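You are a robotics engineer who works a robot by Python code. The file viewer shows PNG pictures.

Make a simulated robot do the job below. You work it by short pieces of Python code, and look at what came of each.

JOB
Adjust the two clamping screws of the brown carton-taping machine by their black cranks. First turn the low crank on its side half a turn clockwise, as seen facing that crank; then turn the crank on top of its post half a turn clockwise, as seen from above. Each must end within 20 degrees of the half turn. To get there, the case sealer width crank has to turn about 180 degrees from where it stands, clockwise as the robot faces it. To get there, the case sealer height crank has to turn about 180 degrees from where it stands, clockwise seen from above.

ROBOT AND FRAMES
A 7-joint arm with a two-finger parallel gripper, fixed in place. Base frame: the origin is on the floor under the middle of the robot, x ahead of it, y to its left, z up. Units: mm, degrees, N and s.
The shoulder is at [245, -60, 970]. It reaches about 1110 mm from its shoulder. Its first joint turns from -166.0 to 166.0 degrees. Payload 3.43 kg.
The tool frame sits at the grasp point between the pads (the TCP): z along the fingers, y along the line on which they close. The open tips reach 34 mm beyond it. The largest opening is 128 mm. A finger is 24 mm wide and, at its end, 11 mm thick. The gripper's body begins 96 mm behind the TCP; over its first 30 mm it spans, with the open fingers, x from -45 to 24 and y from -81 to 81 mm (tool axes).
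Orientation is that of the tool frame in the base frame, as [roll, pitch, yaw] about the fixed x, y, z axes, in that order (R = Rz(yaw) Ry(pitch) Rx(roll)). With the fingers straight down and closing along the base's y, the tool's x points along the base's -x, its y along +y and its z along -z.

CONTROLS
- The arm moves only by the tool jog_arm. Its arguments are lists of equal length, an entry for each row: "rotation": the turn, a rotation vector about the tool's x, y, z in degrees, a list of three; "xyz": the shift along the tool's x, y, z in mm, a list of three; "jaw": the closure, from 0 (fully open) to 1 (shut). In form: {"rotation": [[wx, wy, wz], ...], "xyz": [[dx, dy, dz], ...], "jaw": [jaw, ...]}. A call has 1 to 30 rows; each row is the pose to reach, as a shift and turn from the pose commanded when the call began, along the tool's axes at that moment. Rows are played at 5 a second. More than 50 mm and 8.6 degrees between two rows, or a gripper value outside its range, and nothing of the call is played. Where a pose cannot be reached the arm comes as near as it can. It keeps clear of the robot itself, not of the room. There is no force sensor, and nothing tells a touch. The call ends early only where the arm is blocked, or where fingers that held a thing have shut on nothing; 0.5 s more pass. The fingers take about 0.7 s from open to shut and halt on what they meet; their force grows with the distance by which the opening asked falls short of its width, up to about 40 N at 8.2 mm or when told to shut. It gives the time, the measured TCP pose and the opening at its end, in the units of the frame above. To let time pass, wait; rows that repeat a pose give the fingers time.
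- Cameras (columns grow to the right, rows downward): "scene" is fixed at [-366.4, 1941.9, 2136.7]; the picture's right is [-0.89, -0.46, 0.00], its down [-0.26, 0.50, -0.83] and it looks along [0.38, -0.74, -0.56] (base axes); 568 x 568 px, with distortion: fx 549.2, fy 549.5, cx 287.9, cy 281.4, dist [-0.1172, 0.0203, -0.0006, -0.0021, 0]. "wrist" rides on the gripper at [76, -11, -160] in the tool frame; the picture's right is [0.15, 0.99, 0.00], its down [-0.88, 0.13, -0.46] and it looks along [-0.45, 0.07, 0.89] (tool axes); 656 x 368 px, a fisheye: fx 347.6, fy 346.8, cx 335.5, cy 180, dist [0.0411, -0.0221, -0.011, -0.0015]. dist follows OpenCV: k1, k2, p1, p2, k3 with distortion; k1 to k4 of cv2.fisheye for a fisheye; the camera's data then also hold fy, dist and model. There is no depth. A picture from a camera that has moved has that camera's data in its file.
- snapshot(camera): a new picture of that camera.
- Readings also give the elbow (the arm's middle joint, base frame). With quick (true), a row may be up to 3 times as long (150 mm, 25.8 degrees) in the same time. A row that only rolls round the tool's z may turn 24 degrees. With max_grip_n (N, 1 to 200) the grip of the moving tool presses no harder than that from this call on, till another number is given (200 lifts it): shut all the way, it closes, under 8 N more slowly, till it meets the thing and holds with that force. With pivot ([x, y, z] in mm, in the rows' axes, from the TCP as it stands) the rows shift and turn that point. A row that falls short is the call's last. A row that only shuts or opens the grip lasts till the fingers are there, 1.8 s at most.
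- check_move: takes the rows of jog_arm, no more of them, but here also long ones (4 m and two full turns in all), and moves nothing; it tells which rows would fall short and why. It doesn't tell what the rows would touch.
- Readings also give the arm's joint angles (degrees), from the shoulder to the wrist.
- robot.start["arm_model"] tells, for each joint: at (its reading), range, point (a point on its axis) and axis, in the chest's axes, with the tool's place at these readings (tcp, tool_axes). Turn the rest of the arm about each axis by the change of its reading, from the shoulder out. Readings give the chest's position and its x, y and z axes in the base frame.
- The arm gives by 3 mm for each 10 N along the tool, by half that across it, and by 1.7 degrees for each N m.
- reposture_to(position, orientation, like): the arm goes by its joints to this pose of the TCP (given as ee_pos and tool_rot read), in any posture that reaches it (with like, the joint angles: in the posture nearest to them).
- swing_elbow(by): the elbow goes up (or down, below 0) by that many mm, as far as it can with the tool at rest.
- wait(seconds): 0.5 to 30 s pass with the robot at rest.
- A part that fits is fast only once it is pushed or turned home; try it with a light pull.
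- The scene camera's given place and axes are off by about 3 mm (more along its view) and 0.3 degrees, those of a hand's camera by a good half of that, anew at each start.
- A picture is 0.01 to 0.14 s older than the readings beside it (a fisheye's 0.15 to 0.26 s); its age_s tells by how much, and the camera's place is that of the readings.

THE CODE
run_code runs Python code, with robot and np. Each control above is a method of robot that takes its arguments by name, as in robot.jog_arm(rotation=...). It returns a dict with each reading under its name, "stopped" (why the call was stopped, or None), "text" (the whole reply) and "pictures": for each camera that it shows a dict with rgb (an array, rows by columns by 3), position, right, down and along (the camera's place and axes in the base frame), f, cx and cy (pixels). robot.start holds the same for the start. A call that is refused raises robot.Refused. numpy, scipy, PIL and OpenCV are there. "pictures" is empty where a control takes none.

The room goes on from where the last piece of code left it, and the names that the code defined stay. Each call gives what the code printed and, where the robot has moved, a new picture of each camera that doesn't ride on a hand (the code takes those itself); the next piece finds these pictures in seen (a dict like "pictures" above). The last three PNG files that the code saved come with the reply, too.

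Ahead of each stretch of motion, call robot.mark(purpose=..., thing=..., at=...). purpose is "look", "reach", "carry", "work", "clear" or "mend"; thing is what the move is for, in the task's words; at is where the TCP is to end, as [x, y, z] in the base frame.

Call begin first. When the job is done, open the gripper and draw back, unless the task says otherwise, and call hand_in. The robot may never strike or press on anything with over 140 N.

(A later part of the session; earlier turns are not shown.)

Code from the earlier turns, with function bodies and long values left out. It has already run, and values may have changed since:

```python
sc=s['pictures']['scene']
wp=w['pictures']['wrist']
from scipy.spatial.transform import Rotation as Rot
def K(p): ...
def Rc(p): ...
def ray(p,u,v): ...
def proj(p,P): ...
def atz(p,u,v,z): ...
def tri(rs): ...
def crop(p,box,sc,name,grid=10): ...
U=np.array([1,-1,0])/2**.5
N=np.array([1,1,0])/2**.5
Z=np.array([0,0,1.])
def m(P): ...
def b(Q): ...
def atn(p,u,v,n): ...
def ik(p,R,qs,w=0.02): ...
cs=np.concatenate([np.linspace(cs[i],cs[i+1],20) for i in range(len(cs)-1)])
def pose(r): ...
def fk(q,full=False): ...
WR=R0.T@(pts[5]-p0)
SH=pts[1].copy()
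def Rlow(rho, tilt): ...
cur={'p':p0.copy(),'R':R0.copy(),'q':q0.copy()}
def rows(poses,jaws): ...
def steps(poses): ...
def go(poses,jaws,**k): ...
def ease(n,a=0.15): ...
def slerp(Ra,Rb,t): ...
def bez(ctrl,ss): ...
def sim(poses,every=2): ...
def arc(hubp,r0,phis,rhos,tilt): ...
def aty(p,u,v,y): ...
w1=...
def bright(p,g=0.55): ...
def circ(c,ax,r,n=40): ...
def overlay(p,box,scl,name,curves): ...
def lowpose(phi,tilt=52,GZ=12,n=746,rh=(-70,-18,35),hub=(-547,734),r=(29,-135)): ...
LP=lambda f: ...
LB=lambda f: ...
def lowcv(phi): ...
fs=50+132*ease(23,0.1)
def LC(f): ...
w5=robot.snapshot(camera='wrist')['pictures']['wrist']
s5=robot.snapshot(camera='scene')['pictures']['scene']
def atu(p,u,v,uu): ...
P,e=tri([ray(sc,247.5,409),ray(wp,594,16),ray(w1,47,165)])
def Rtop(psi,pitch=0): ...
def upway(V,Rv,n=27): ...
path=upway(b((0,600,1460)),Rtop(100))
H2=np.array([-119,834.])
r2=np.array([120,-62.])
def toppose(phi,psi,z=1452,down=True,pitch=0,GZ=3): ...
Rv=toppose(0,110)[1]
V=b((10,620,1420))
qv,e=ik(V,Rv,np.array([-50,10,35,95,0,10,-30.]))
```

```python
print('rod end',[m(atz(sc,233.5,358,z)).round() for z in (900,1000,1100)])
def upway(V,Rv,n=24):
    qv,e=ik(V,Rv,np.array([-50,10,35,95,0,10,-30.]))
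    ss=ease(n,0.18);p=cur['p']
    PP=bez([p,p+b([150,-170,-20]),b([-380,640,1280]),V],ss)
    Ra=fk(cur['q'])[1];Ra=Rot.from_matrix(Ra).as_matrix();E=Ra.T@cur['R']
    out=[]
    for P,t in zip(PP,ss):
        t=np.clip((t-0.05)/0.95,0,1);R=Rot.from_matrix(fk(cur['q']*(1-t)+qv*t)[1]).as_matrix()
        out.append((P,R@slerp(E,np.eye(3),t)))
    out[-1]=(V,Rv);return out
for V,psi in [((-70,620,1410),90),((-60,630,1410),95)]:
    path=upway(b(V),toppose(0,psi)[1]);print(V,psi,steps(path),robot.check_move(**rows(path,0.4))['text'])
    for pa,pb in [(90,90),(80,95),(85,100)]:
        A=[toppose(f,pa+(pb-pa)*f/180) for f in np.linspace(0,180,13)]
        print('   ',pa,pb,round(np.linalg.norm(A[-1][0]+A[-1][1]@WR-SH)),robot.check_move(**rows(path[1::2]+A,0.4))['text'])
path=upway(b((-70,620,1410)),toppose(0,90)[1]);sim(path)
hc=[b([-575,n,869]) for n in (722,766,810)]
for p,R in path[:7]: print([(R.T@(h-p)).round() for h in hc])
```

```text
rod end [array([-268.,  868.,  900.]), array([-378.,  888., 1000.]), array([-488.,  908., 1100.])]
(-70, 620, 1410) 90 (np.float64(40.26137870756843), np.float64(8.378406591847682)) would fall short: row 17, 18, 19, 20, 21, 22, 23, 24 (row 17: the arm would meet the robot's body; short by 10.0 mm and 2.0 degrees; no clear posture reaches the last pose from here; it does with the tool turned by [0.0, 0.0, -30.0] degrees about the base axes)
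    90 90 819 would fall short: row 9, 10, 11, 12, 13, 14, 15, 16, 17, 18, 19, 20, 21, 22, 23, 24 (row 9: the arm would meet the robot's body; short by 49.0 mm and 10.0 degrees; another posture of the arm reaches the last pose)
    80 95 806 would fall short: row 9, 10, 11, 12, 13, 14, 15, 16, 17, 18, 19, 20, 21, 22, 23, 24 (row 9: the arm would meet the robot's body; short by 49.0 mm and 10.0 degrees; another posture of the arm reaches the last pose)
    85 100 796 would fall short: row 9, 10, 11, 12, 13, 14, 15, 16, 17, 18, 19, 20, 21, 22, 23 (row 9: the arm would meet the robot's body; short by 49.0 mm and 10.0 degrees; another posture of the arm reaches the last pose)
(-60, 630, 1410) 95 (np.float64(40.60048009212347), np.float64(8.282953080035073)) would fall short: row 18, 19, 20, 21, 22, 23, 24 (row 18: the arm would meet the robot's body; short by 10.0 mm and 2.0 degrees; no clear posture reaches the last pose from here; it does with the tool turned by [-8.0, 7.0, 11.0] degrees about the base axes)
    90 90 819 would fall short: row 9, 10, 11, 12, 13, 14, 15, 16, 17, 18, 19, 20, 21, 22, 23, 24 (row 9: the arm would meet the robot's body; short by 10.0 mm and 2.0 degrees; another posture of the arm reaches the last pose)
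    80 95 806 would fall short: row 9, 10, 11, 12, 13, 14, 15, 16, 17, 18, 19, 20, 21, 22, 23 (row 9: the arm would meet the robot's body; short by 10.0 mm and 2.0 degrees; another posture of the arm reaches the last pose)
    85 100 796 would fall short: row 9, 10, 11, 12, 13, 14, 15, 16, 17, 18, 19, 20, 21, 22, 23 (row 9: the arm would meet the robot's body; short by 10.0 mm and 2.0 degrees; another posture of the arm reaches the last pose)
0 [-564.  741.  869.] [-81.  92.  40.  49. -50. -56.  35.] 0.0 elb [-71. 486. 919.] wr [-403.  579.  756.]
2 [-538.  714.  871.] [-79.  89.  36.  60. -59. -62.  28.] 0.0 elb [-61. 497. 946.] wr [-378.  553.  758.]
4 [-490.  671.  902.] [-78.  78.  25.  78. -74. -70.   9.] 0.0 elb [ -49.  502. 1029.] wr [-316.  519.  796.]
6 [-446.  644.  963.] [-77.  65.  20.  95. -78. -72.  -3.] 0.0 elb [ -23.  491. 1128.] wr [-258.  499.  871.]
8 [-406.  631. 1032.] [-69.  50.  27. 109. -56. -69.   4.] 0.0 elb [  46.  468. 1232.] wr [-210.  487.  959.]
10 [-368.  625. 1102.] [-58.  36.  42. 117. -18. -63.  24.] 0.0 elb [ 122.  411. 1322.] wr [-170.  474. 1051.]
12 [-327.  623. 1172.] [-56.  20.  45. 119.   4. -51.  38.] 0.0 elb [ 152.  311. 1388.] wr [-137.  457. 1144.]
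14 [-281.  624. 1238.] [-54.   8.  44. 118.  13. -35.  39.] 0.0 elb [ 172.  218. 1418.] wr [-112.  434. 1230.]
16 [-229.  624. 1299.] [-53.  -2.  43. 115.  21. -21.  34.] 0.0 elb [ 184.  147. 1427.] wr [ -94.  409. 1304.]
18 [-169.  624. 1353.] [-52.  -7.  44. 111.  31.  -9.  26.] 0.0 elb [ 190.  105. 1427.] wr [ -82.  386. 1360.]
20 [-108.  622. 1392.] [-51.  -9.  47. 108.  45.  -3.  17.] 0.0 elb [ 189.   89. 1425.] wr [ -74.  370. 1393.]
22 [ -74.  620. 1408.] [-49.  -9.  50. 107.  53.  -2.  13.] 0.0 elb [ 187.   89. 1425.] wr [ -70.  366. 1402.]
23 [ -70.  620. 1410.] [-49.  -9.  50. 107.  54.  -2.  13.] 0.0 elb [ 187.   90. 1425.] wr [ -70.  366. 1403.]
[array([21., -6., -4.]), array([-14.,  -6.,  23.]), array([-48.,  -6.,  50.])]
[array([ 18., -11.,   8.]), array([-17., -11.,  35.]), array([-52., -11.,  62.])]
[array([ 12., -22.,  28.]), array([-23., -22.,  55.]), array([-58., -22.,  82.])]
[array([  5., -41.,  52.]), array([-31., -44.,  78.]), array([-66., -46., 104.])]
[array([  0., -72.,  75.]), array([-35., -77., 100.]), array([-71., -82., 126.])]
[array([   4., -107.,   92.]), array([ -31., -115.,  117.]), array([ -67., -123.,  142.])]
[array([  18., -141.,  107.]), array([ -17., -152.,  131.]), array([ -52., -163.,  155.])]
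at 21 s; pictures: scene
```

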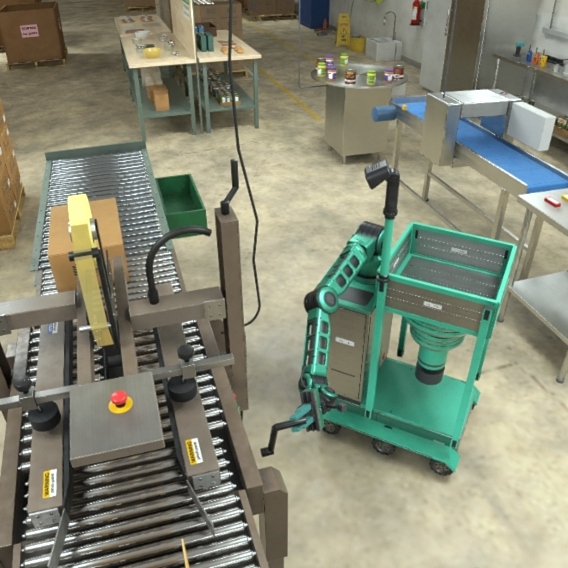

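```python
def upway(V,Rv,n=26,mid=(-400,720,1380),pw=1.15):
    qv,e=ik(V,Rv,np.array([-50,10,35,95,0,10,-30.]))
    ss=ease(n,0.2);p=cur['p']
    PP=bez([p,p+b([170,-215,-90]),b(mid),V],ss)
    Ra=fk(cur['q'])[1];Ra=Rot.from_matrix(Ra).as_matrix();E=Ra.T@cur['R']
    out=[]
    for P,t in zip(PP,ss):
        t=np.clip((t-0.05)/0.95,0,1)**pw;R=Rot.from_matrix(fk(cur['q']*(1-t)+qv*t)[1]).as_matrix()
        out.append((P,R@slerp(E,np.eye(3),t)))
    out[-1]=(V,Rv);return out
for V,psi,pit in [((-20,660,1450),100,0),((-40,665,1450),100,0),((-40,665,1455),92,8),((-20,665,1450),105,0)]:
    path=upway(b(V),toppose(0,psi,pitch=pit)[1]);print(V,psi,steps(path),robot.check_move(**rows(path,0.4))['text'])
    for pa,pb in [(90,100),(80,100),(100,100)]:
        A=[toppose(f,pa+(pb-pa)*f/180,pitch=pit) for f in np.linspace(0,180,13)]
        print('   ',pa,pb,round(np.linalg.norm(A[-1][0]+A[-1][1]@WR-SH)),robot.check_move(**rows(path[1::2]+A,0.4))['text'])
path=upway(b((-40,665,1450)),toppose(0,100)[1]);sim(path)
for p,R in path[:8]: print([(R.T@(h-p)).round() for h in hc])
```

```text
(-20, 660, 1450) 100 (np.float64(42.84081359952955), np.float64(8.236017066204742)) every row is in reach
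    90 100 796 would fall short: row 17, 18, 19, 20, 21, 22, 23 (row 17: the arm would meet the robot's body; short by 36.0 mm and 1.0 degrees; another posture of the arm reaches the last pose)
    80 100 796 would fall short: row 17, 18, 19, 20, 21 (row 17: the arm would meet the robot's body; short by 10.0 mm and 0.0 degrees; another posture of the arm reaches the last pose)
    100 100 796 would fall short: row 18, 19, 20, 21, 22, 23 (row 18: the arm would meet the robot's body; short by 31.0 mm and 0.0 degrees; another posture of the arm reaches the last pose)
(-40, 665, 1450) 100 (np.float64(42.1706354468054), np.float64(8.244850526313526)) every row is in reach
    90 100 796 would fall short: row 17, 18, 19, 20, 21, 22, 23 (row 17: the arm would meet the robot's body; short by 36.0 mm and 1.0 degrees; another posture of the arm reaches the last pose)
    80 100 796 would fall short: row 14, 15, 16, 17, 18, 19, 20, 21, 22, 23, 24, 25, 26 (row 14: the arm would meet the robot's body; short by 12.0 mm and 2.0 degrees; another posture of the arm reaches the last pose)
    100 100 796 would fall short: row 18, 19, 20, 21, 22, 23 (row 18: the arm would meet the robot's body; short by 33.0 mm and 0.0 degrees; another posture of the arm reaches the last pose)
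(-40, 665, 1455) 92 (np.float64(42.3274079390698), np.float64(8.063159717918658)) every row is in reach
    90 100 818 every row is in reach
    80 100 818 would fall short: row 19, 20, 21, 22, 23, 24 (row 19: the arm would meet the robot's body; short by 10.0 mm and 0.0 degrees; another posture of the arm reaches the last pose)
    100 100 818 every row is in reach
(-20, 665, 1450) 105 (np.float64(42.84122824781377), np.float64(7.9873238752274425)) every row is in reach
    90 100 796 would fall short: row 17, 18, 19, 20, 21, 22, 23 (row 17: the arm would meet the robot's body; short by 36.0 mm and 1.0 degrees; another posture of the arm reaches the last pose)
    80 100 796 would fall short: row 18, 19, 20 (row 18: the arm would meet the robot's body; short by 23.0 mm and 1.0 degrees; another posture of the arm reaches the last pose)
    100 100 796 would fall short: row 18, 19, 20, 21, 22, 23 (row 18: the arm would meet the robot's body; short by 33.0 mm and 0.0 degrees; another posture of the arm reaches the last pose)
0 [-564.  742.  868.] [-81.  93.  40.  49. -50. -56.  35.] 0.0 elb [-72. 486. 918.] wr [-404.  580.  755.]
2 [-544.  717.  861.] [-80.  91.  37.  57. -57. -61.  29.] 0.0 elb [-65. 493. 933.] wr [-384.  556.  748.]
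4 [-500.  673.  871.] [-80.  84.  26.  71. -77. -69.  11.] 0.0 elb [-62. 498. 978.] wr [-333.  519.  758.]
6 [-451.  645.  932.] [-68.  82.  40.  89. -84. -57. -19.] 0.0 elb [  12.  542. 1004.] wr [-272.  503.  820.]
8 [-414.  640. 1008.] [-63.  69.  39. 101. -79. -58. -22.] 0.0 elb [  58.  541. 1105.] wr [-224.  508.  903.]
10 [-381.  644. 1085.] [-56.  54.  41. 109. -61. -59. -12.] 0.0 elb [ 114.  506. 1216.] wr [-181.  516.  994.]
12 [-346.  652. 1162.] [-49.  37.  45. 113. -37. -55.   5.] 0.0 elb [ 165.  428. 1317.] wr [-142.  519. 1089.]
14 [-306.  661. 1235.] [-44.  21.  46. 113. -19. -45.  18.] 0.0 elb [ 187.  326. 1385.] wr [-106.  514. 1183.]
16 [-260.  669. 1305.] [-41.   8.  44. 111. -10. -33.  23.] 0.0 elb [ 193.  230. 1417.] wr [ -74.  499. 1273.]
18 [-203.  675. 1367.] [-39.  -2.  42. 108.  -3. -20.  22.] 0.0 elb [ 190.  154. 1427.] wr [ -45.  476. 1351.]
20 [-135.  675. 1416.] [-36.  -9.  40. 105.   5.  -9.  17.] 0.0 elb [ 182.   97. 1426.] wr [ -20.  448. 1409.]
22 [ -75.  670. 1441.] [-34. -14.  40. 105.  12.  -3.  13.] 0.0 elb [ 174.   62. 1421.] wr [  -4.  426. 1435.]
24 [ -44.  666. 1449.] [-32. -16.  41. 105.  16.  -1.  11.] 0.0 elb [ 168.   48. 1418.] wr [   3.  416. 1442.]
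25 [ -40.  665. 1450.] [-32. -16.  41. 105.  17.  -1.  11.] 0.0 elb [ 167.   47. 1418.] wr [   4.  415. 1443.]
[array([21., -5., -5.]), array([-13.,  -5.,  22.]), array([-48.,  -5.,  49.])]
[array([19., -7.,  7.]), array([-16.,  -7.,  34.]), array([-50.,  -7.,  61.])]
[array([ 15., -11.,  26.]), array([-20., -11.,  53.]), array([-54., -11.,  81.])]
[array([  8., -21.,  52.]), array([-27., -22.,  79.]), array([-62., -23., 105.])]
[array([ -1., -44.,  78.]), array([-37., -47., 104.]), array([-72., -49., 130.])]
[array([ -6., -81.,  96.]), array([-42., -86., 120.]), array([-78., -91., 145.])]
[array([  -1., -122.,  102.]), array([ -38., -130.,  126.]), array([ -74., -137.,  149.])]
[array([  14., -161.,  105.]), array([ -22., -172.,  128.]), array([ -59., -183.,  150.])]
at 21 s; pictures: scene
```

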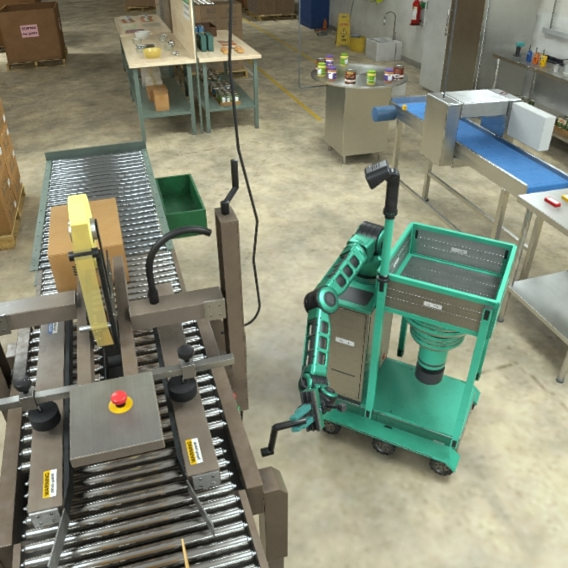

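```python
V=b((-25,660,1465));path=upway(V,toppose(0,95,pitch=10)[1],n=27)
c=robot.check_move(**rows(path,0.4))['text'];print(steps(path),c)
if c.startswith('every'):
    robot.mark(purpose='clear',thing='low crank (case sealer width crank)',at=cur['p'].tolist())
    r=go([(cur['p'],cur['R'])],0.4)
    if r['width']>65:
        robot.mark(purpose='reach',thing='crank on top of the post (case sealer height crank)',at=V.tolist())
        r=go(path,0.4)
        w6=robot.snapshot(camera='wrist')['pictures']['wrist'];crop(w6,(0,0,656,368),2,'a.png',40)
        s6=robot.snapshot(camera='scene')['pictures']['scene'];overlay(s6,(240,390,360,490),8,'b.png',lowcv(180))
```

```text
(np.float64(41.499603957540124), np.float64(7.634249192709552)) every row is in reach
t: 22.2
ee_pos: [123.8, 925.2, 864.7]
tool_rot: [61.4, -20.4, -167.8]
width: 76.4
joint angles: [-81.9, 93.3, 40.6, 45.8, -47.9, -53.7, 36.1]
elbow: [282.7, 396.3, 910.3]
joints allow a turn about the tool's z of: [180.0, -200.0]
chest position: [258.7, -0.1, 967.1]
chest axes: [[0.9999, 0.0, -0.0136], [0.0, 1.0, -0.0001], [0.0136, 0.0001, 0.9999]]
machine [-566.68  741.76  864.7 ] err [ 0.14 -3.09 -4.21] [ 0.23 -0.01 -0.33]
t: 28.7
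ee_pos: [445.7, 484.0, 1461.4]
tool_rot: [-179.0, 79.8, -128.6]
width: 76.4
joint angles: [-27.2, -15.5, 47.9, 93.6, 22.3, 20.5, 7.3]
elbow: [145.6, -77.4, 1419.5]
joints allow a turn about the tool's z of: [170.0, -200.0]
chest position: [258.2, 0.1, 966.8]
chest axes: [[0.9999, 0.0, -0.0136], [0.0, 1.0, 0.0], [0.0136, 0.0, 0.9999]]
machine [ -27.08  657.4  1461.4 ] err [-2.08 -2.6  -3.6 ] [-0.38  0.2  -0.25]
at 29 s; pictures: scene, a.png, b.png
```

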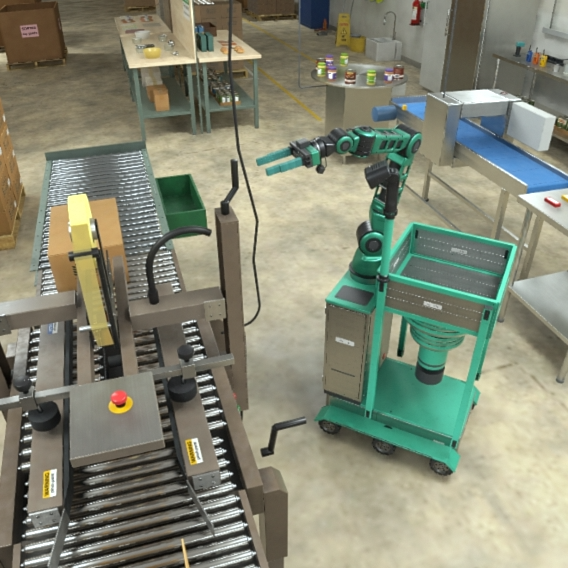

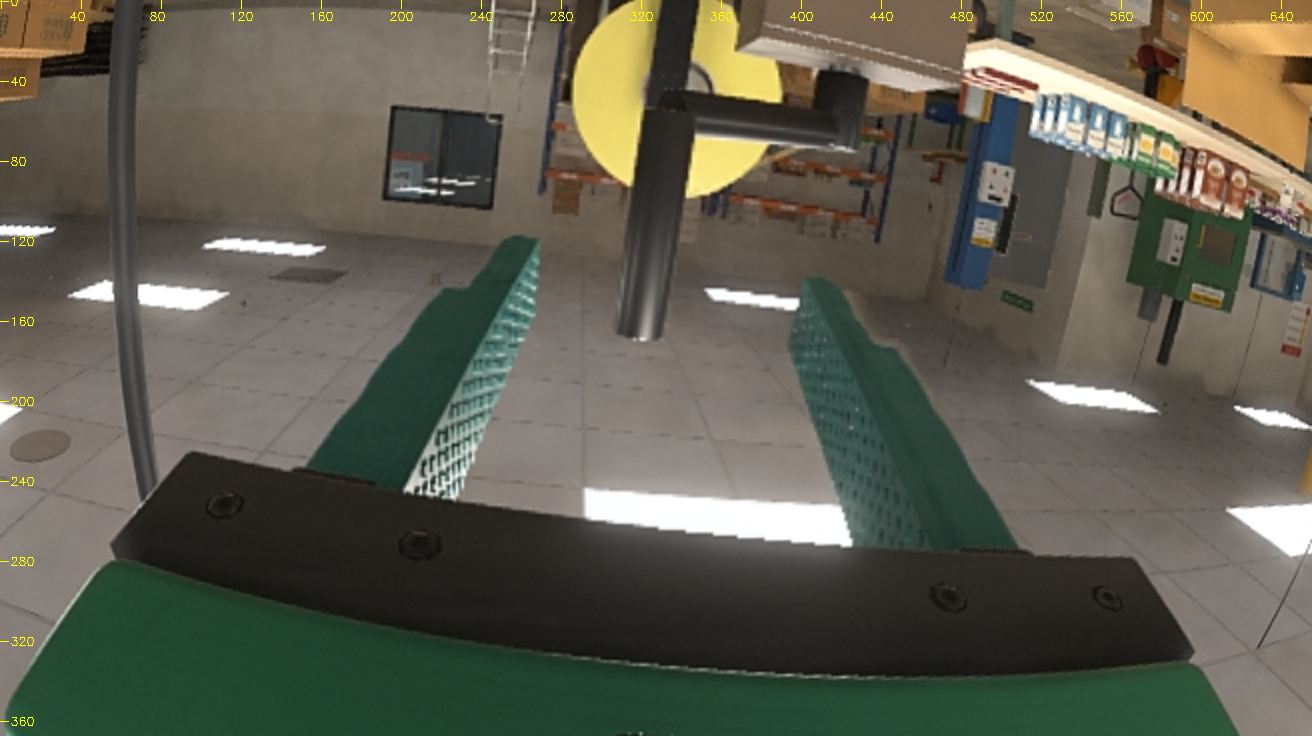

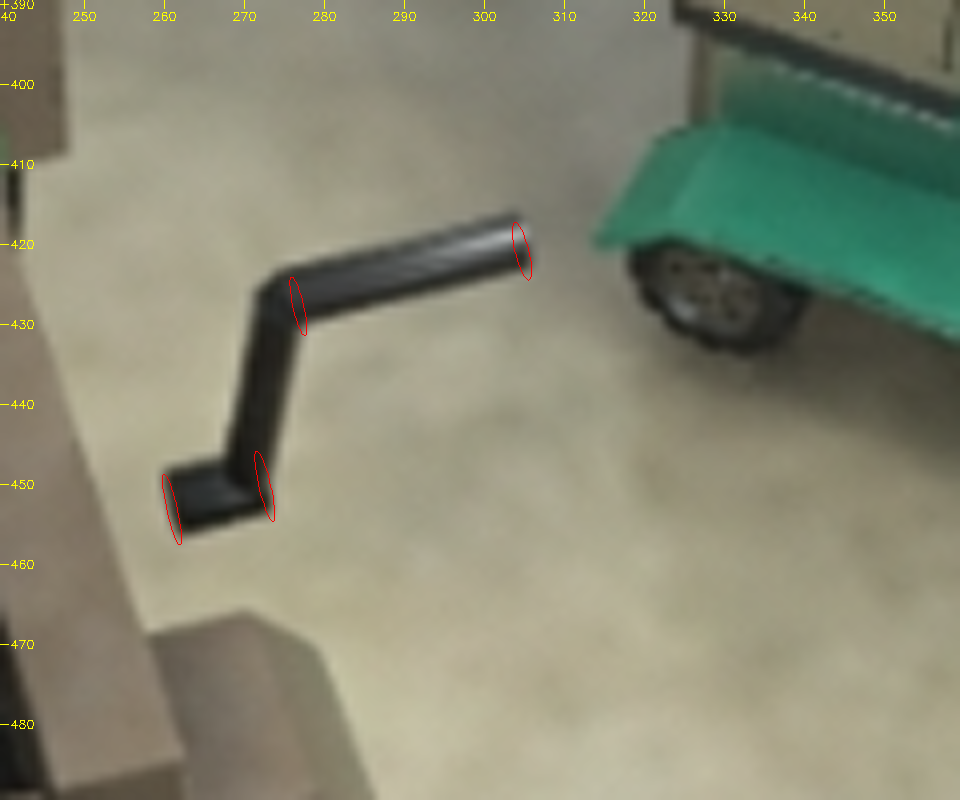

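```python
res={}
for nm,a,c in [('hub top',(224.3,201.3),(416.5,73.5)),('handle top',(233.6,159.7),(319.5,168)),('handle base',(235,186.3),(334.5,55))]:
    P,e=tri([ray(sc,*a),ray(w6,*c)]);print(nm,P,m(P),e);res[nm]=m(P)
for uv in [(62,5),(60,60),(62,130),(67,200),(73,245)]:
    rr=[(tri([ray(sc,*c),ray(w6,*uv)]),c) for c in cs]
    (P,e),c=min(rr,key=lambda x:x[0][1][0]);print(uv,c,m(P),e[0])
H2=res['hub top'][:2];r2=res['handle top'][:2]-H2;print(H2,r2,np.linalg.norm(r2),np.degrees(np.arctan2(r2[1],r2[0])))
def topcv(phi):
    h=b([*H2,0])+Rot.from_rotvec(-Z*np.radians(phi)).apply(b([*r2,0]))
    return [circ(b([*H2,z]),Z,14) for z in (1368,1406)]+[circ(h+z*Z,Z,11) for z in (1406,1498)]
overlay(bright(w6,.7),(290,10,490,190),5,'a.png',topcv(0));overlay(s6,(200,145,270,225),11,'b.png',topcv(0))
```

```text
hub top [ 503.18  675.95 1400.58] [-122.17  833.78 1400.58] [np.float64(2.7475182342532354), np.float64(2.747518234253285)]
handle top [ 528.48  574.6  1496.4 ] [ -32.61  779.99 1496.4 ] [np.float64(1.340684809170846), np.float64(1.3406848091700345)]
handle base [ 529.48  571.63 1401.54] [ -29.8   778.6  1401.54] [np.float64(4.262616015004887), np.float64(4.262616015005362)]
(62, 5) [243.21 169.11] [ 168.17  704.84 1378.19] 0.18269738023391072
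(60, 60) [240.37 158.68] [ 170.28  712.92 1417.43] 0.09910260956073141
(62, 130) [237.21 143.68] [ 173.58  721.27 1471.35] 1.273582113561132
(67, 200) [235.37 128.95] [ 174.22  724.   1526.75] 1.1986900351416927
(73, 245) [233.79 116.32] [ 177.01  726.68 1570.16] 0.9621913507837149
[-122.17  833.78] [ 89.55 -53.78] 104.46203170552188 -30.987166343965864
at 29 s; pictures: a.png, b.png
```

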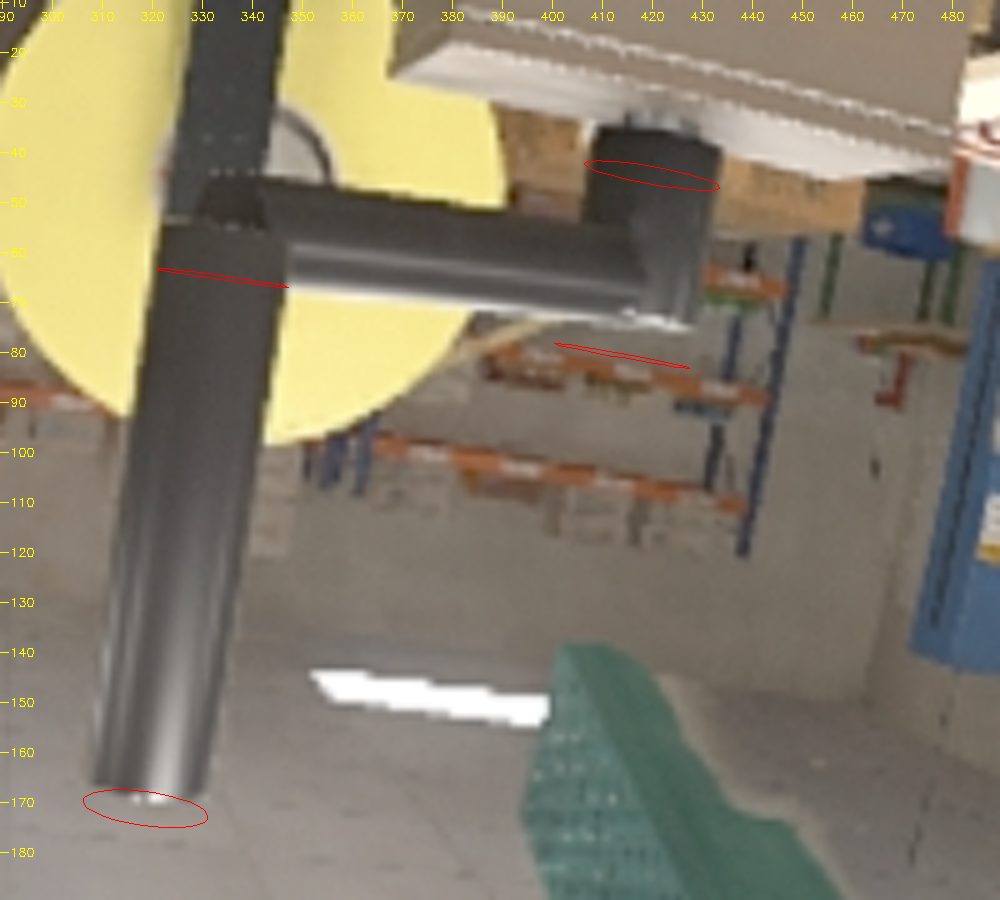

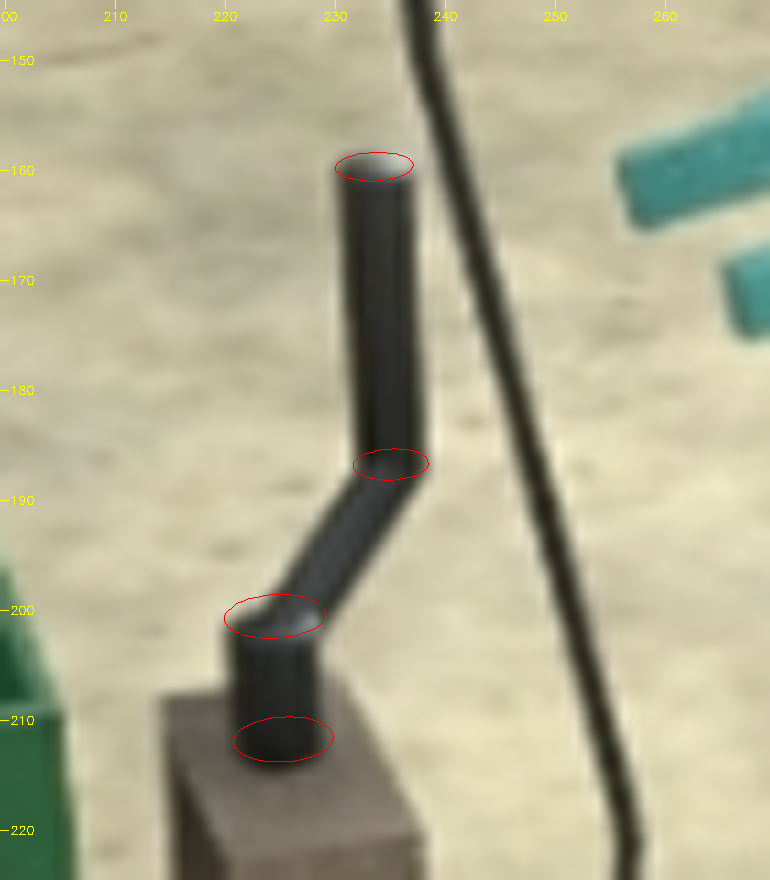

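```python
H2=np.array([-123.5,835.]);r2=np.array([-33.,780])-H2
bias2=b([2,2.5,3.5])
def TP(f,pa=108,pb=88,pit=10):
    p,R=toppose(f,pa+(pb-pa)*f/180,z=1456,pitch=pit,GZ=3);return p+bias2,R
for pa,pb,pit in [(108,88,10),(108,88,13),(105,95,10),(115,80,12)]:
    A=[TP(f,pa,pb,pit) for f in np.linspace(0,183,28)]
    print(pa,pb,pit,round(np.linalg.norm(A[-1][0]+A[-1][1]@WR-SH)),robot.check_move(**rows(A,0.4))['text'])
```

```text
108 88 10 841 every row is in reach
108 88 13 850 would fall short: row 17, 20, 28 (row 17: the arm would meet the robot's body; short by 7.0 mm and 0.0 degrees; no clear posture reaches the last pose from here; it does with the tool turned by [18.0, -12.0, 21.0] degrees about the base axes)
105 95 10 825 every row is in reach
115 80 12 870 would fall short: row 17, 19, 26, 27, 28 (row 17: the arm would meet the robot's body; short by 13.0 mm and 1.0 degrees; no clear posture reaches the last pose from here; it does with the tool turned by [16.0, -15.0, 21.0] degrees about the base axes)
at 29 s; pictures: scene
```

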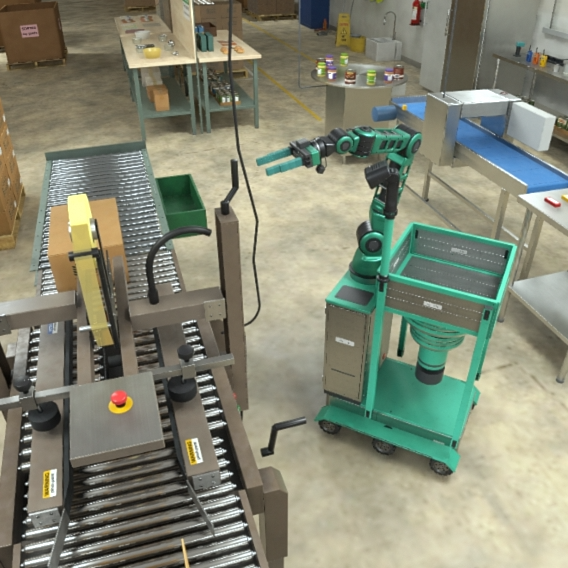

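```python
def TP(f,pa,pb,pit,z=1460):
    p,R=toppose(f,pa+(pb-pa)*f/180,z=z,pitch=pit,GZ=3);return p+bias2,R
for pa,pb,pit in [(105,100,10),(110,110,10),(110,110,15),(115,115,12),(110,120,15),(115,115,18),(120,120,10)]:
    out=[]
    for d in (0,10,20,35):
        A=[(p+b([-d,-d*.5,0]),R) for p,R in [TP(f,pa,pb,pit) for f in np.linspace(0,183,28)]]
        out.append(robot.check_move(**rows(A,0.4))['text'][:75])
    p,R=TP(183,pa,pb,pit)
    print(pa,pb,pit,round(np.linalg.norm(p+R@WR-SH)),out)
```

```text
105 100 10 818 ['every row is in reach', 'every row is in reach', 'every row is in reach', 'every row is in reach']
110 110 10 805 ['every row is in reach', 'every row is in reach', 'every row is in reach', 'every row is in reach']
110 110 15 823 ['every row is in reach', 'every row is in reach', 'every row is in reach', 'every row is in reach']
115 115 12 809 ['every row is in reach', 'every row is in reach', 'every row is in reach', 'every row is in reach']
110 120 15 819 ['every row is in reach', 'every row is in reach', 'every row is in reach', 'every row is in reach']
115 115 18 831 ['every row is in reach', 'every row is in reach', 'every row is in reach', 'every row is in reach']
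120 120 10 802 ['every row is in reach', 'every row is in reach', 'every row is in reach', 'every row is in reach']
at 29 s; pictures: scene
```

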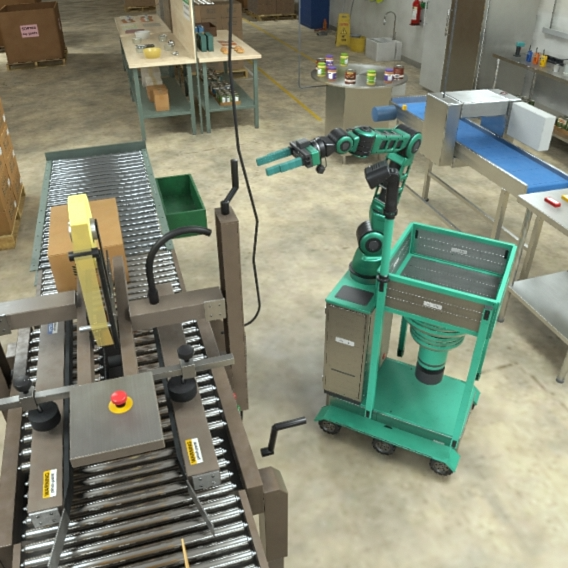

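```python
T=lambda f:TP(f,105,100,10)
g=T(0);ss=ease(7,0.3)
PP=bez([cur['p'],g[0]-50*g[1][:,2],g[0]],ss)
path=[(p,slerp(cur['R'],g[1],min(1,t*1.15))) for p,t in zip(PP,ss)];print(steps(path))
robot.mark(purpose='reach',thing='crank on top of the post (case sealer height crank)',at=g[0].tolist())
r=go(path,[0.4,0.4,0.44,0.48,0.52,0.56,0.56])
w7=robot.snapshot(camera='wrist')['pictures']['wrist'];overlay(bright(w7,.7),(160,0,560,300),3,'a.png',topcv(0))
p,R=pose(r);print(R.T@(b([*(H2+r2),1460])-p))
```

```text
(np.float64(24.622925182570096), np.float64(2.3446601941747596))
t: 30.6
ee_pos: [525.3, 572.3, 1461.2]
tool_rot: [-179.1, 79.9, -119.1]
width: 56.6
joint angles: [-28.7, 0.7, 46.9, 83.2, 16.1, 15.7, -3.1]
elbow: [261.8, -16.9, 1423.6]
joints allow a turn about the tool's z of: [170.0, -170.0]
chest position: [258.3, 0.1, 966.8]
chest axes: [[0.9999, 0.0, -0.0137], [0.0, 1.0, 0.0], [0.0137, 0.0, 0.9999]]
machine [ -33.23  776.12 1461.2 ] err [-3.   -3.53 -2.82] [ 0.01  0.1  -0.16]
[ 0.54 -1.23  3.84]
at 31 s; pictures: scene, a.png
```

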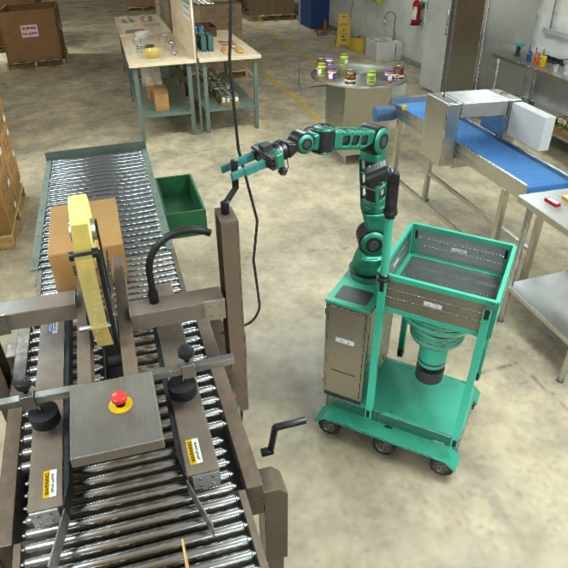

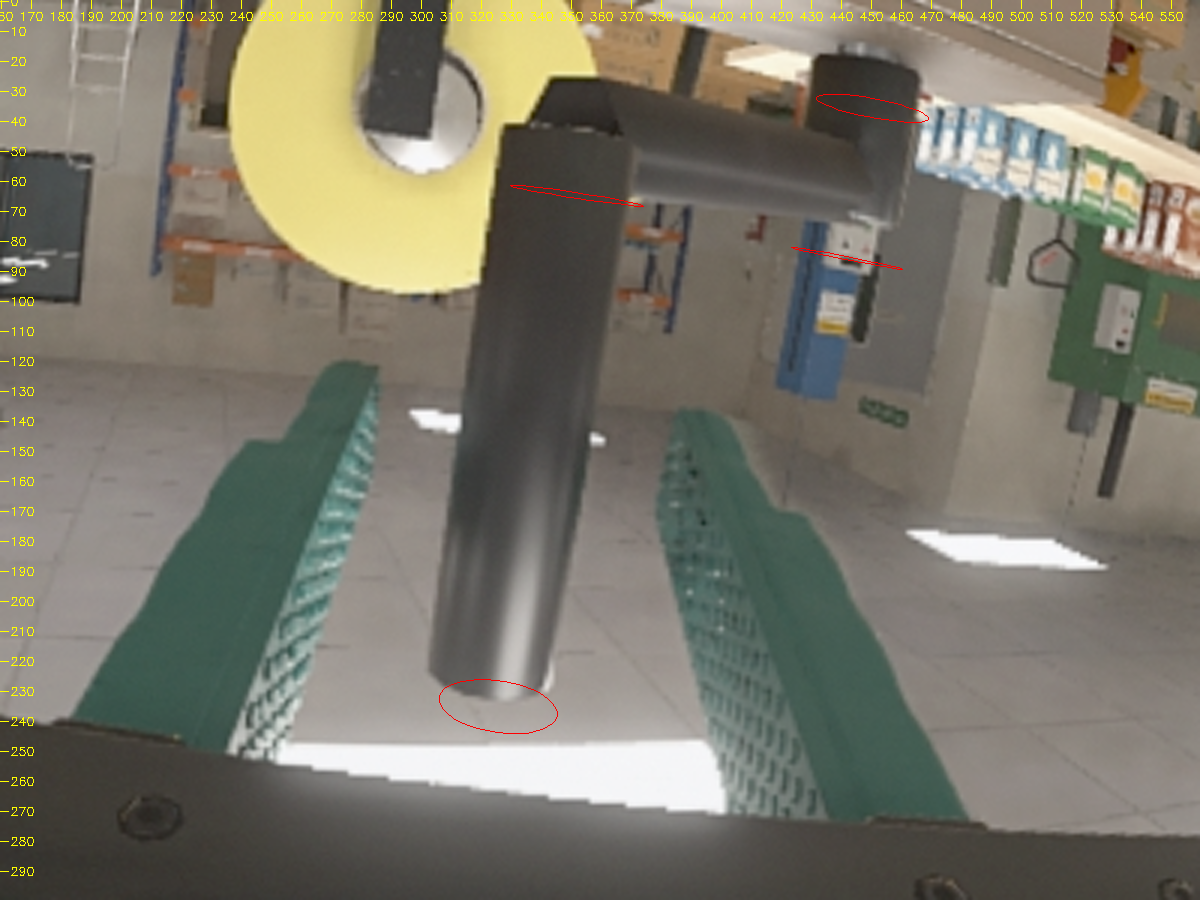

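```python
bias2=b([3.5,3.5,3.5])
robot.mark(purpose='work',thing='crank on top of the post (case sealer height crank)',at=T(181)[0].tolist())
r=go([T(0)]*2,[0.7,1],max_grip_n=25)
w8=robot.snapshot(camera='wrist')['pictures']['wrist']
path=[T(f) for f in 181*ease(28,0.12)]
c=robot.check_move(**rows(path,1))['text'];print(steps(path),c)
if 16<r['width']<26 and c.startswith('every'):
    r=go(path,1)
    w9=robot.snapshot(camera='wrist')['pictures']['wrist'];overlay(bright(w9,.7),(0,0,656,368),2,'a.png',topcv(180))
    s9=robot.snapshot(camera='scene')['pictures']['scene'];overlay(s9,(185,135,295,245),8,'b.png',topcv(180))
```

```text
t: 32.4
ee_pos: [526.3, 573.2, 1461.3]
tool_rot: [-179.8, 80.1, -119.6]
width: 22.1
joint angles: [-28.5, 0.6, 46.7, 83.3, 15.6, 15.5, -2.9]
elbow: [258.0, -18.1, 1426.1]
joints allow a turn about the tool's z of: [170.0, -170.0]
chest position: [258.3, 0.2, 966.8]
chest axes: [[0.9999, 0.0, -0.0136], [0.0, 1.0, -0.0001], [0.0136, 0.0001, 0.9999]]
machine [ -33.16  777.46 1461.3 ] err [-4.43 -3.18 -2.72] [-0.19 -0.1  -0.07]
(np.float64(13.557520844672231), np.float64(0.20373050329637069)) every row is in reach
t: 38.4
ee_pos: [473.0, 781.6, 1461.0]
tool_rot: [-179.2, 80.1, -124.3]
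width: 23.1
joint angles: [-88.0, 41.9, 9.4, 16.6, 47.7, 28.5, -28.7]
elbow: [249.7, 274.6, 1280.9]
joints allow a turn about the tool's z of: [200.0, -90.0]
chest position: [257.8, 0.6, 966.9]
chest axes: [[0.9999, 0.0, -0.013], [0.0, 1.0, -0.0006], [0.013, 0.0006, 0.9999]]
machine [-218.21  887.14 1461.  ] err [-9.2  -5.03 -3.02] [ 0.08 -0.1  -0.13]
at 38 s; pictures: scene, a.png, b.png
```

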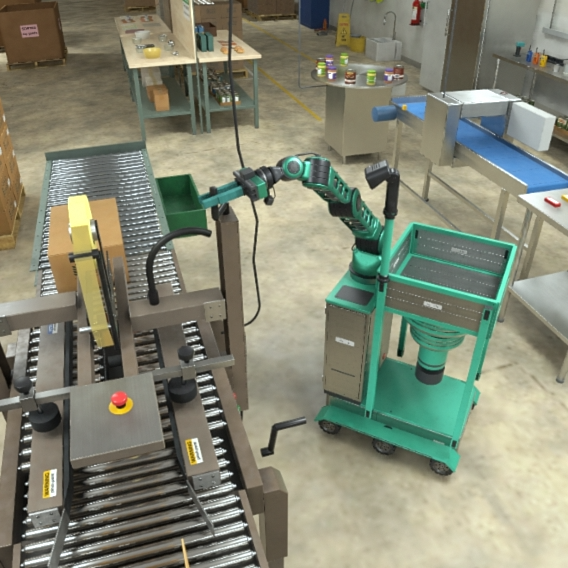

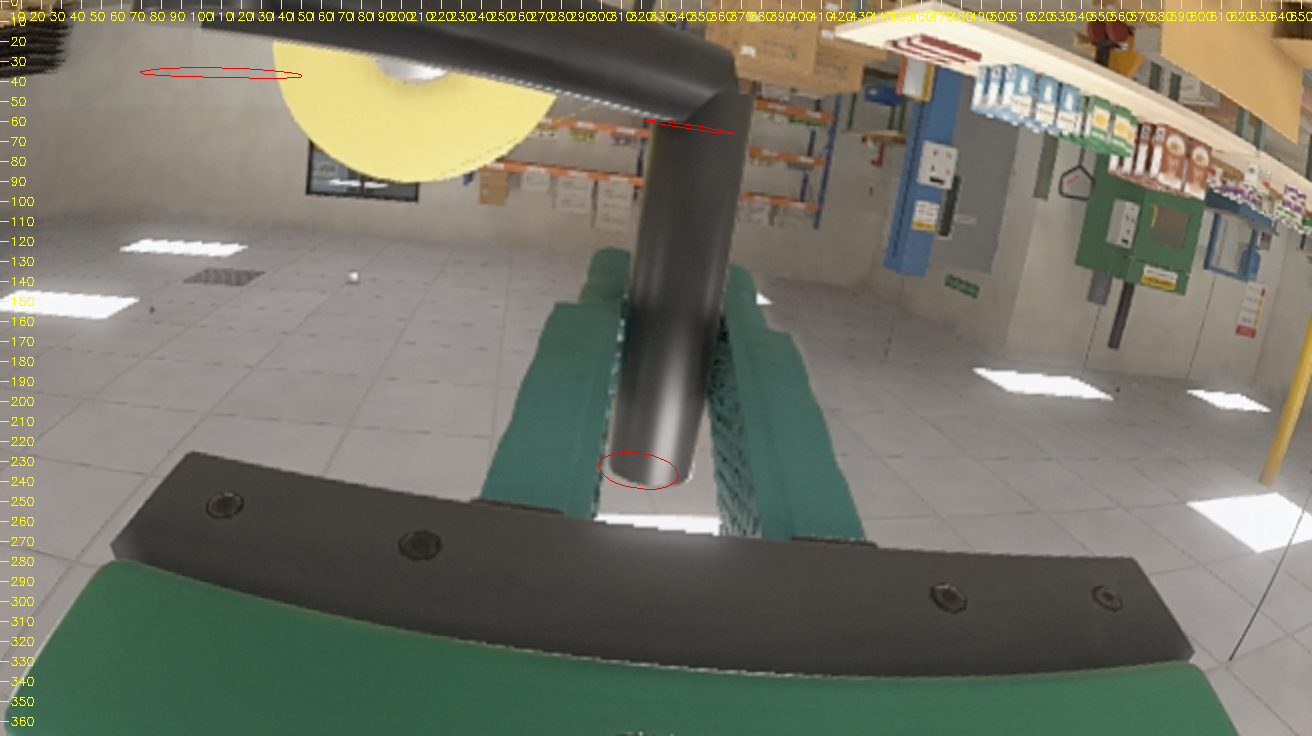

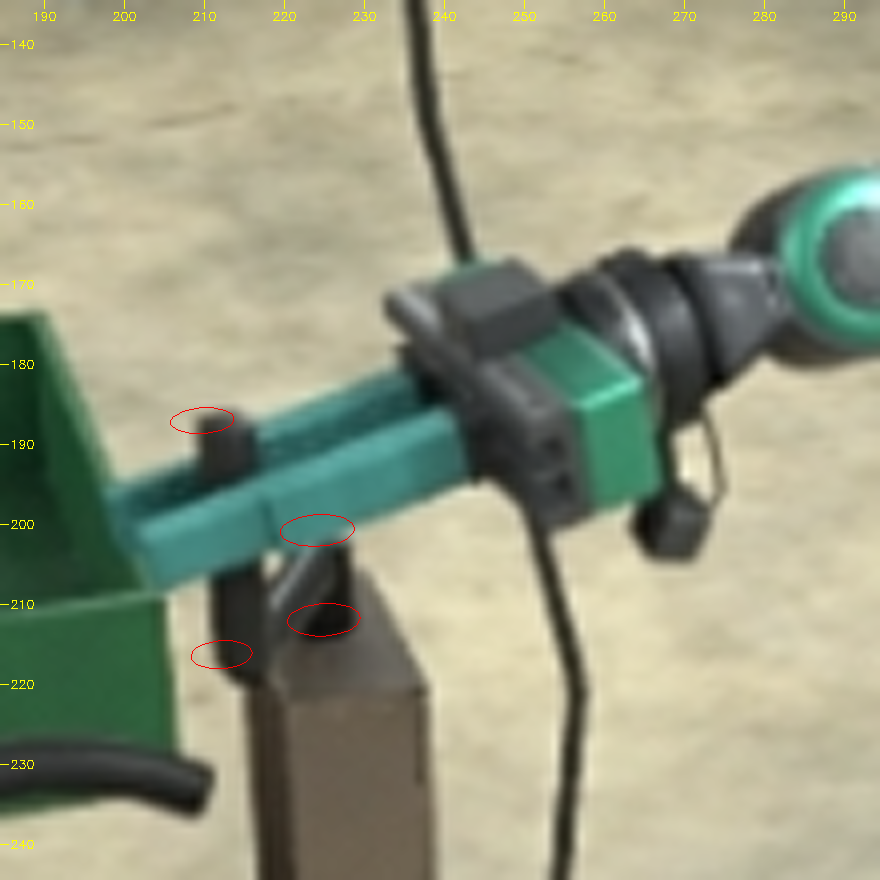

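```python
P,e=tri([ray(s9,212.8,187),ray(w9,325.5,233.5)]);d=m(P)[:2]-H2
ang=(np.degrees(np.arctan2(r2[1],r2[0])-np.arctan2(d[1],d[0])))%360
print(m(P),e,np.linalg.norm(d),'turned cw',ang)
E=cur['p']+b([75,-195,35]);ss=ease(9,0.3)
path=[(p,cur['R']) for p in bez([cur['p'],cur['p']-110*cur['R'][:,2],E],ss)]
c=robot.check_move(**rows(path,0))['text'];print(steps(path),c)
if abs(ang-180)<8 and c.startswith('every'):
    robot.mark(purpose='clear',thing='crank on top of the post (case sealer height crank)',at=E.tolist())
    r=go([(cur['p'],cur['R'])]+path,0)
    wa=robot.snapshot(camera='wrist')['pictures']['wrist'];overlay(bright(wa,.7),(0,0,656,368),2,'a.png',topcv(180))
    sa=robot.snapshot(camera='scene')['pictures']['scene'];overlay(sa,(185,135,295,245),8,'b.png',topcv(180));overlay(sa,(240,390,360,490),8,'c.png',lowcv(180))
```

```text
[-215.26  882.31 1495.5 ] [np.float64(2.0207436794916047), np.float64(2.020743679491891)] 103.23325602258795 turned cw 175.9849806483336
(np.float64(33.657193799036854), np.float64(0.0)) every row is in reach
t: 42.6
ee_pos: [395.0, 588.1, 1498.1]
tool_rot: [-179.5, 80.0, -124.4]
width: 128.0
joint angles: [-72.4, 6.5, 33.1, 70.5, 52.9, 15.5, -14.3]
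elbow: [247.3, 28.4, 1419.5]
joints allow a turn about the tool's z of: [190.0, -160.0]
chest position: [258.3, 0.1, 966.8]
chest axes: [[0.9999, 0.0, -0.0136], [0.0, 1.0, 0.0], [0.0136, 0.0, 0.9999]]
machine [-136.54  695.16 1498.1 ] err [-2.53 -2.   -0.92] [-0.12 -0.   -0.11]
at 43 s; pictures: scene, a.png, b.png, c.png
```

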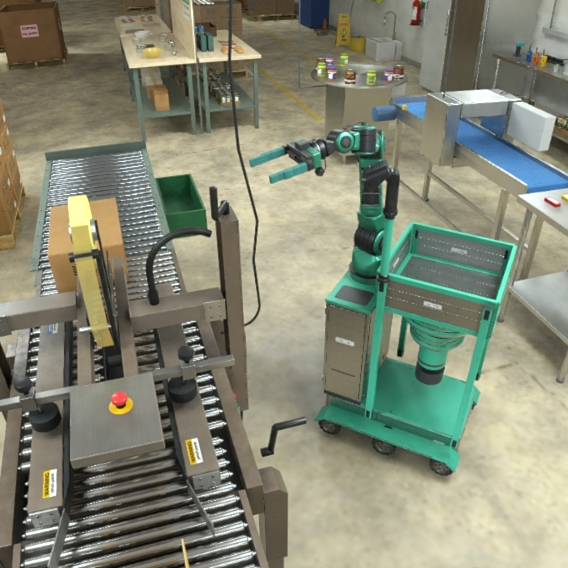

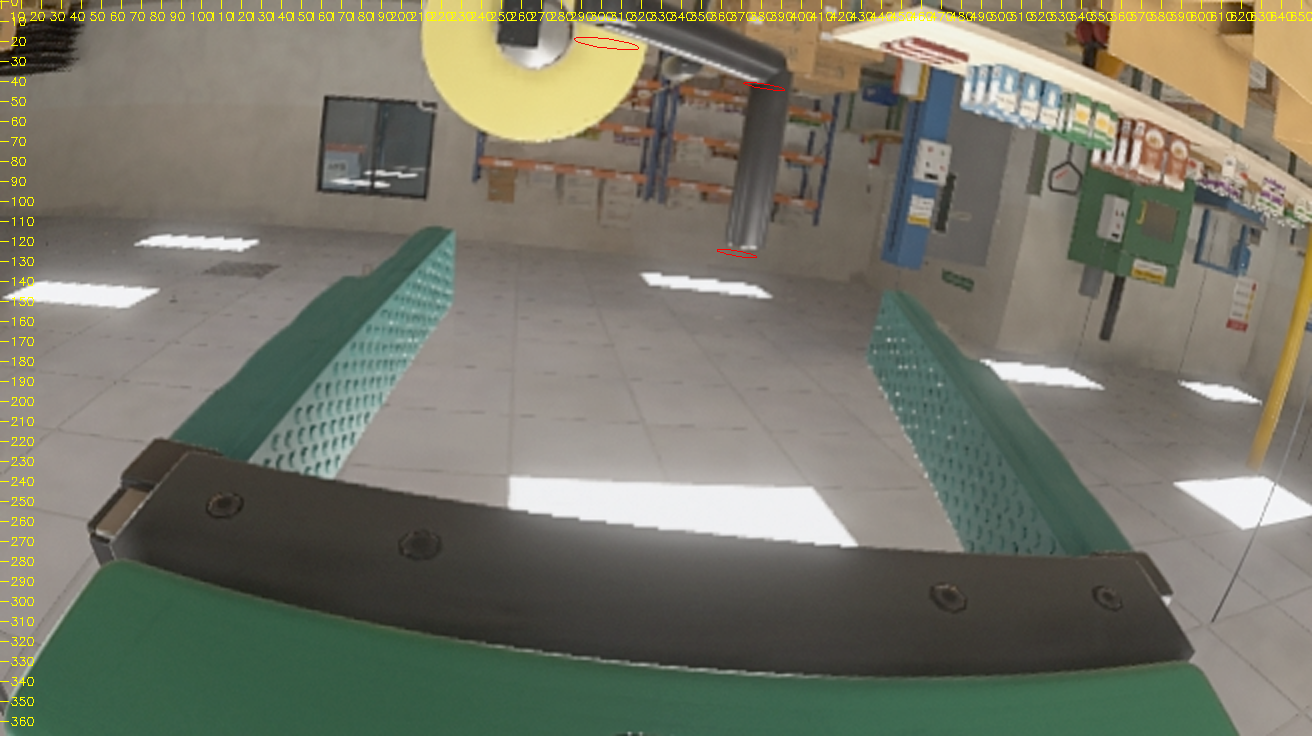

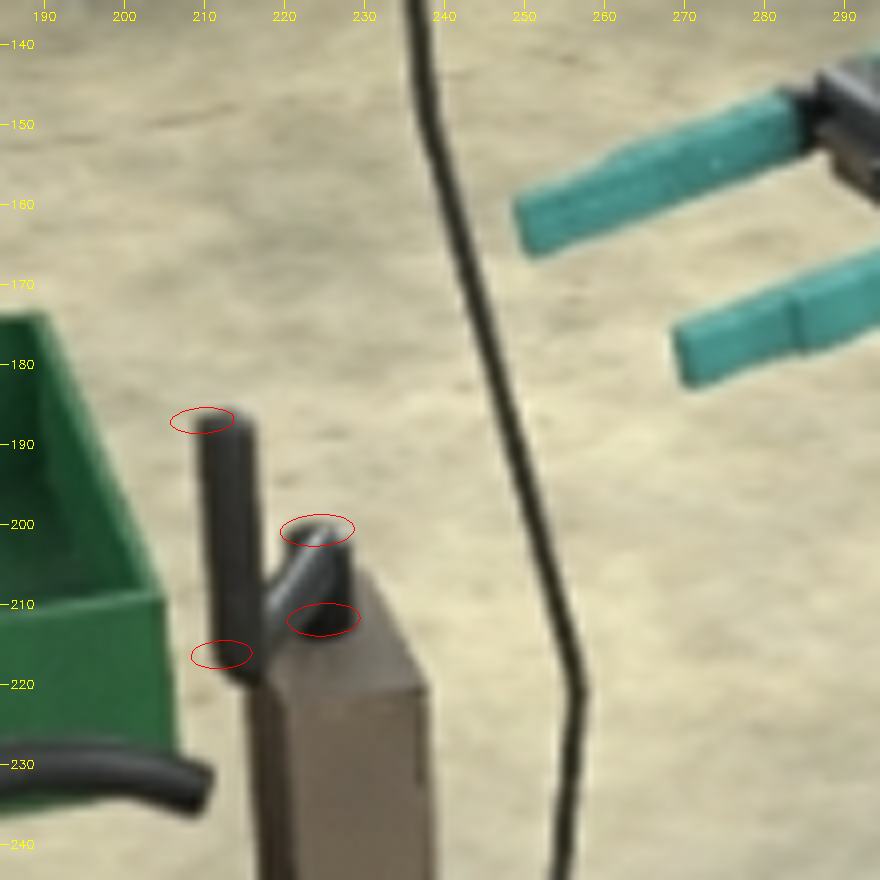

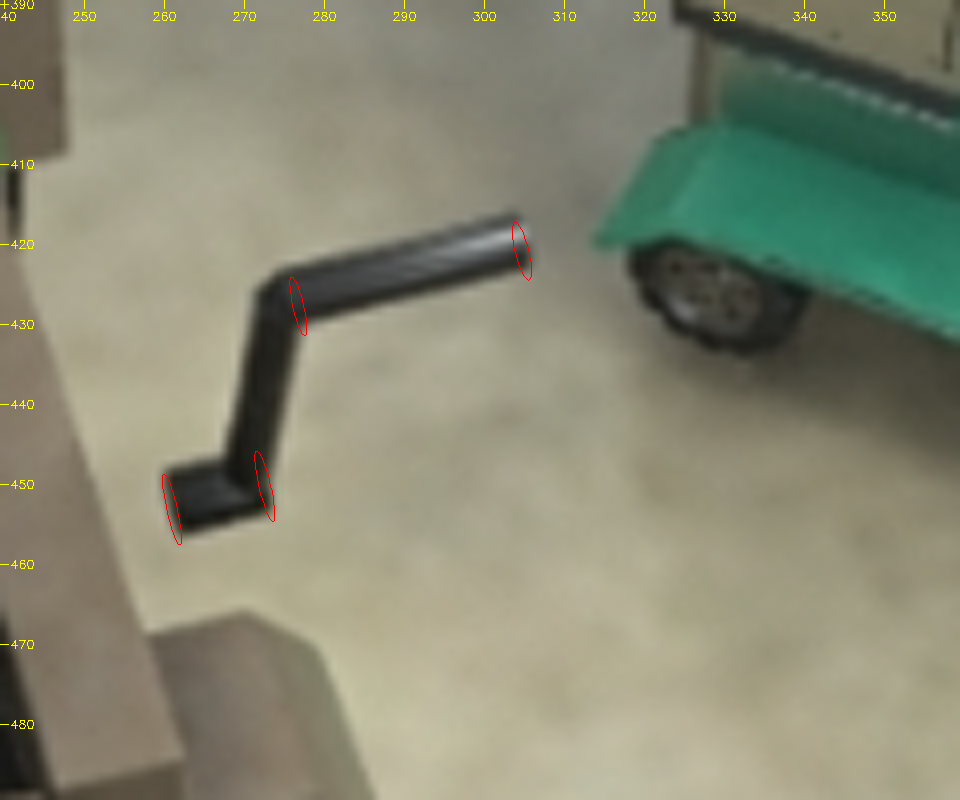

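Request:
hand_in()

```text
Handed in.
```

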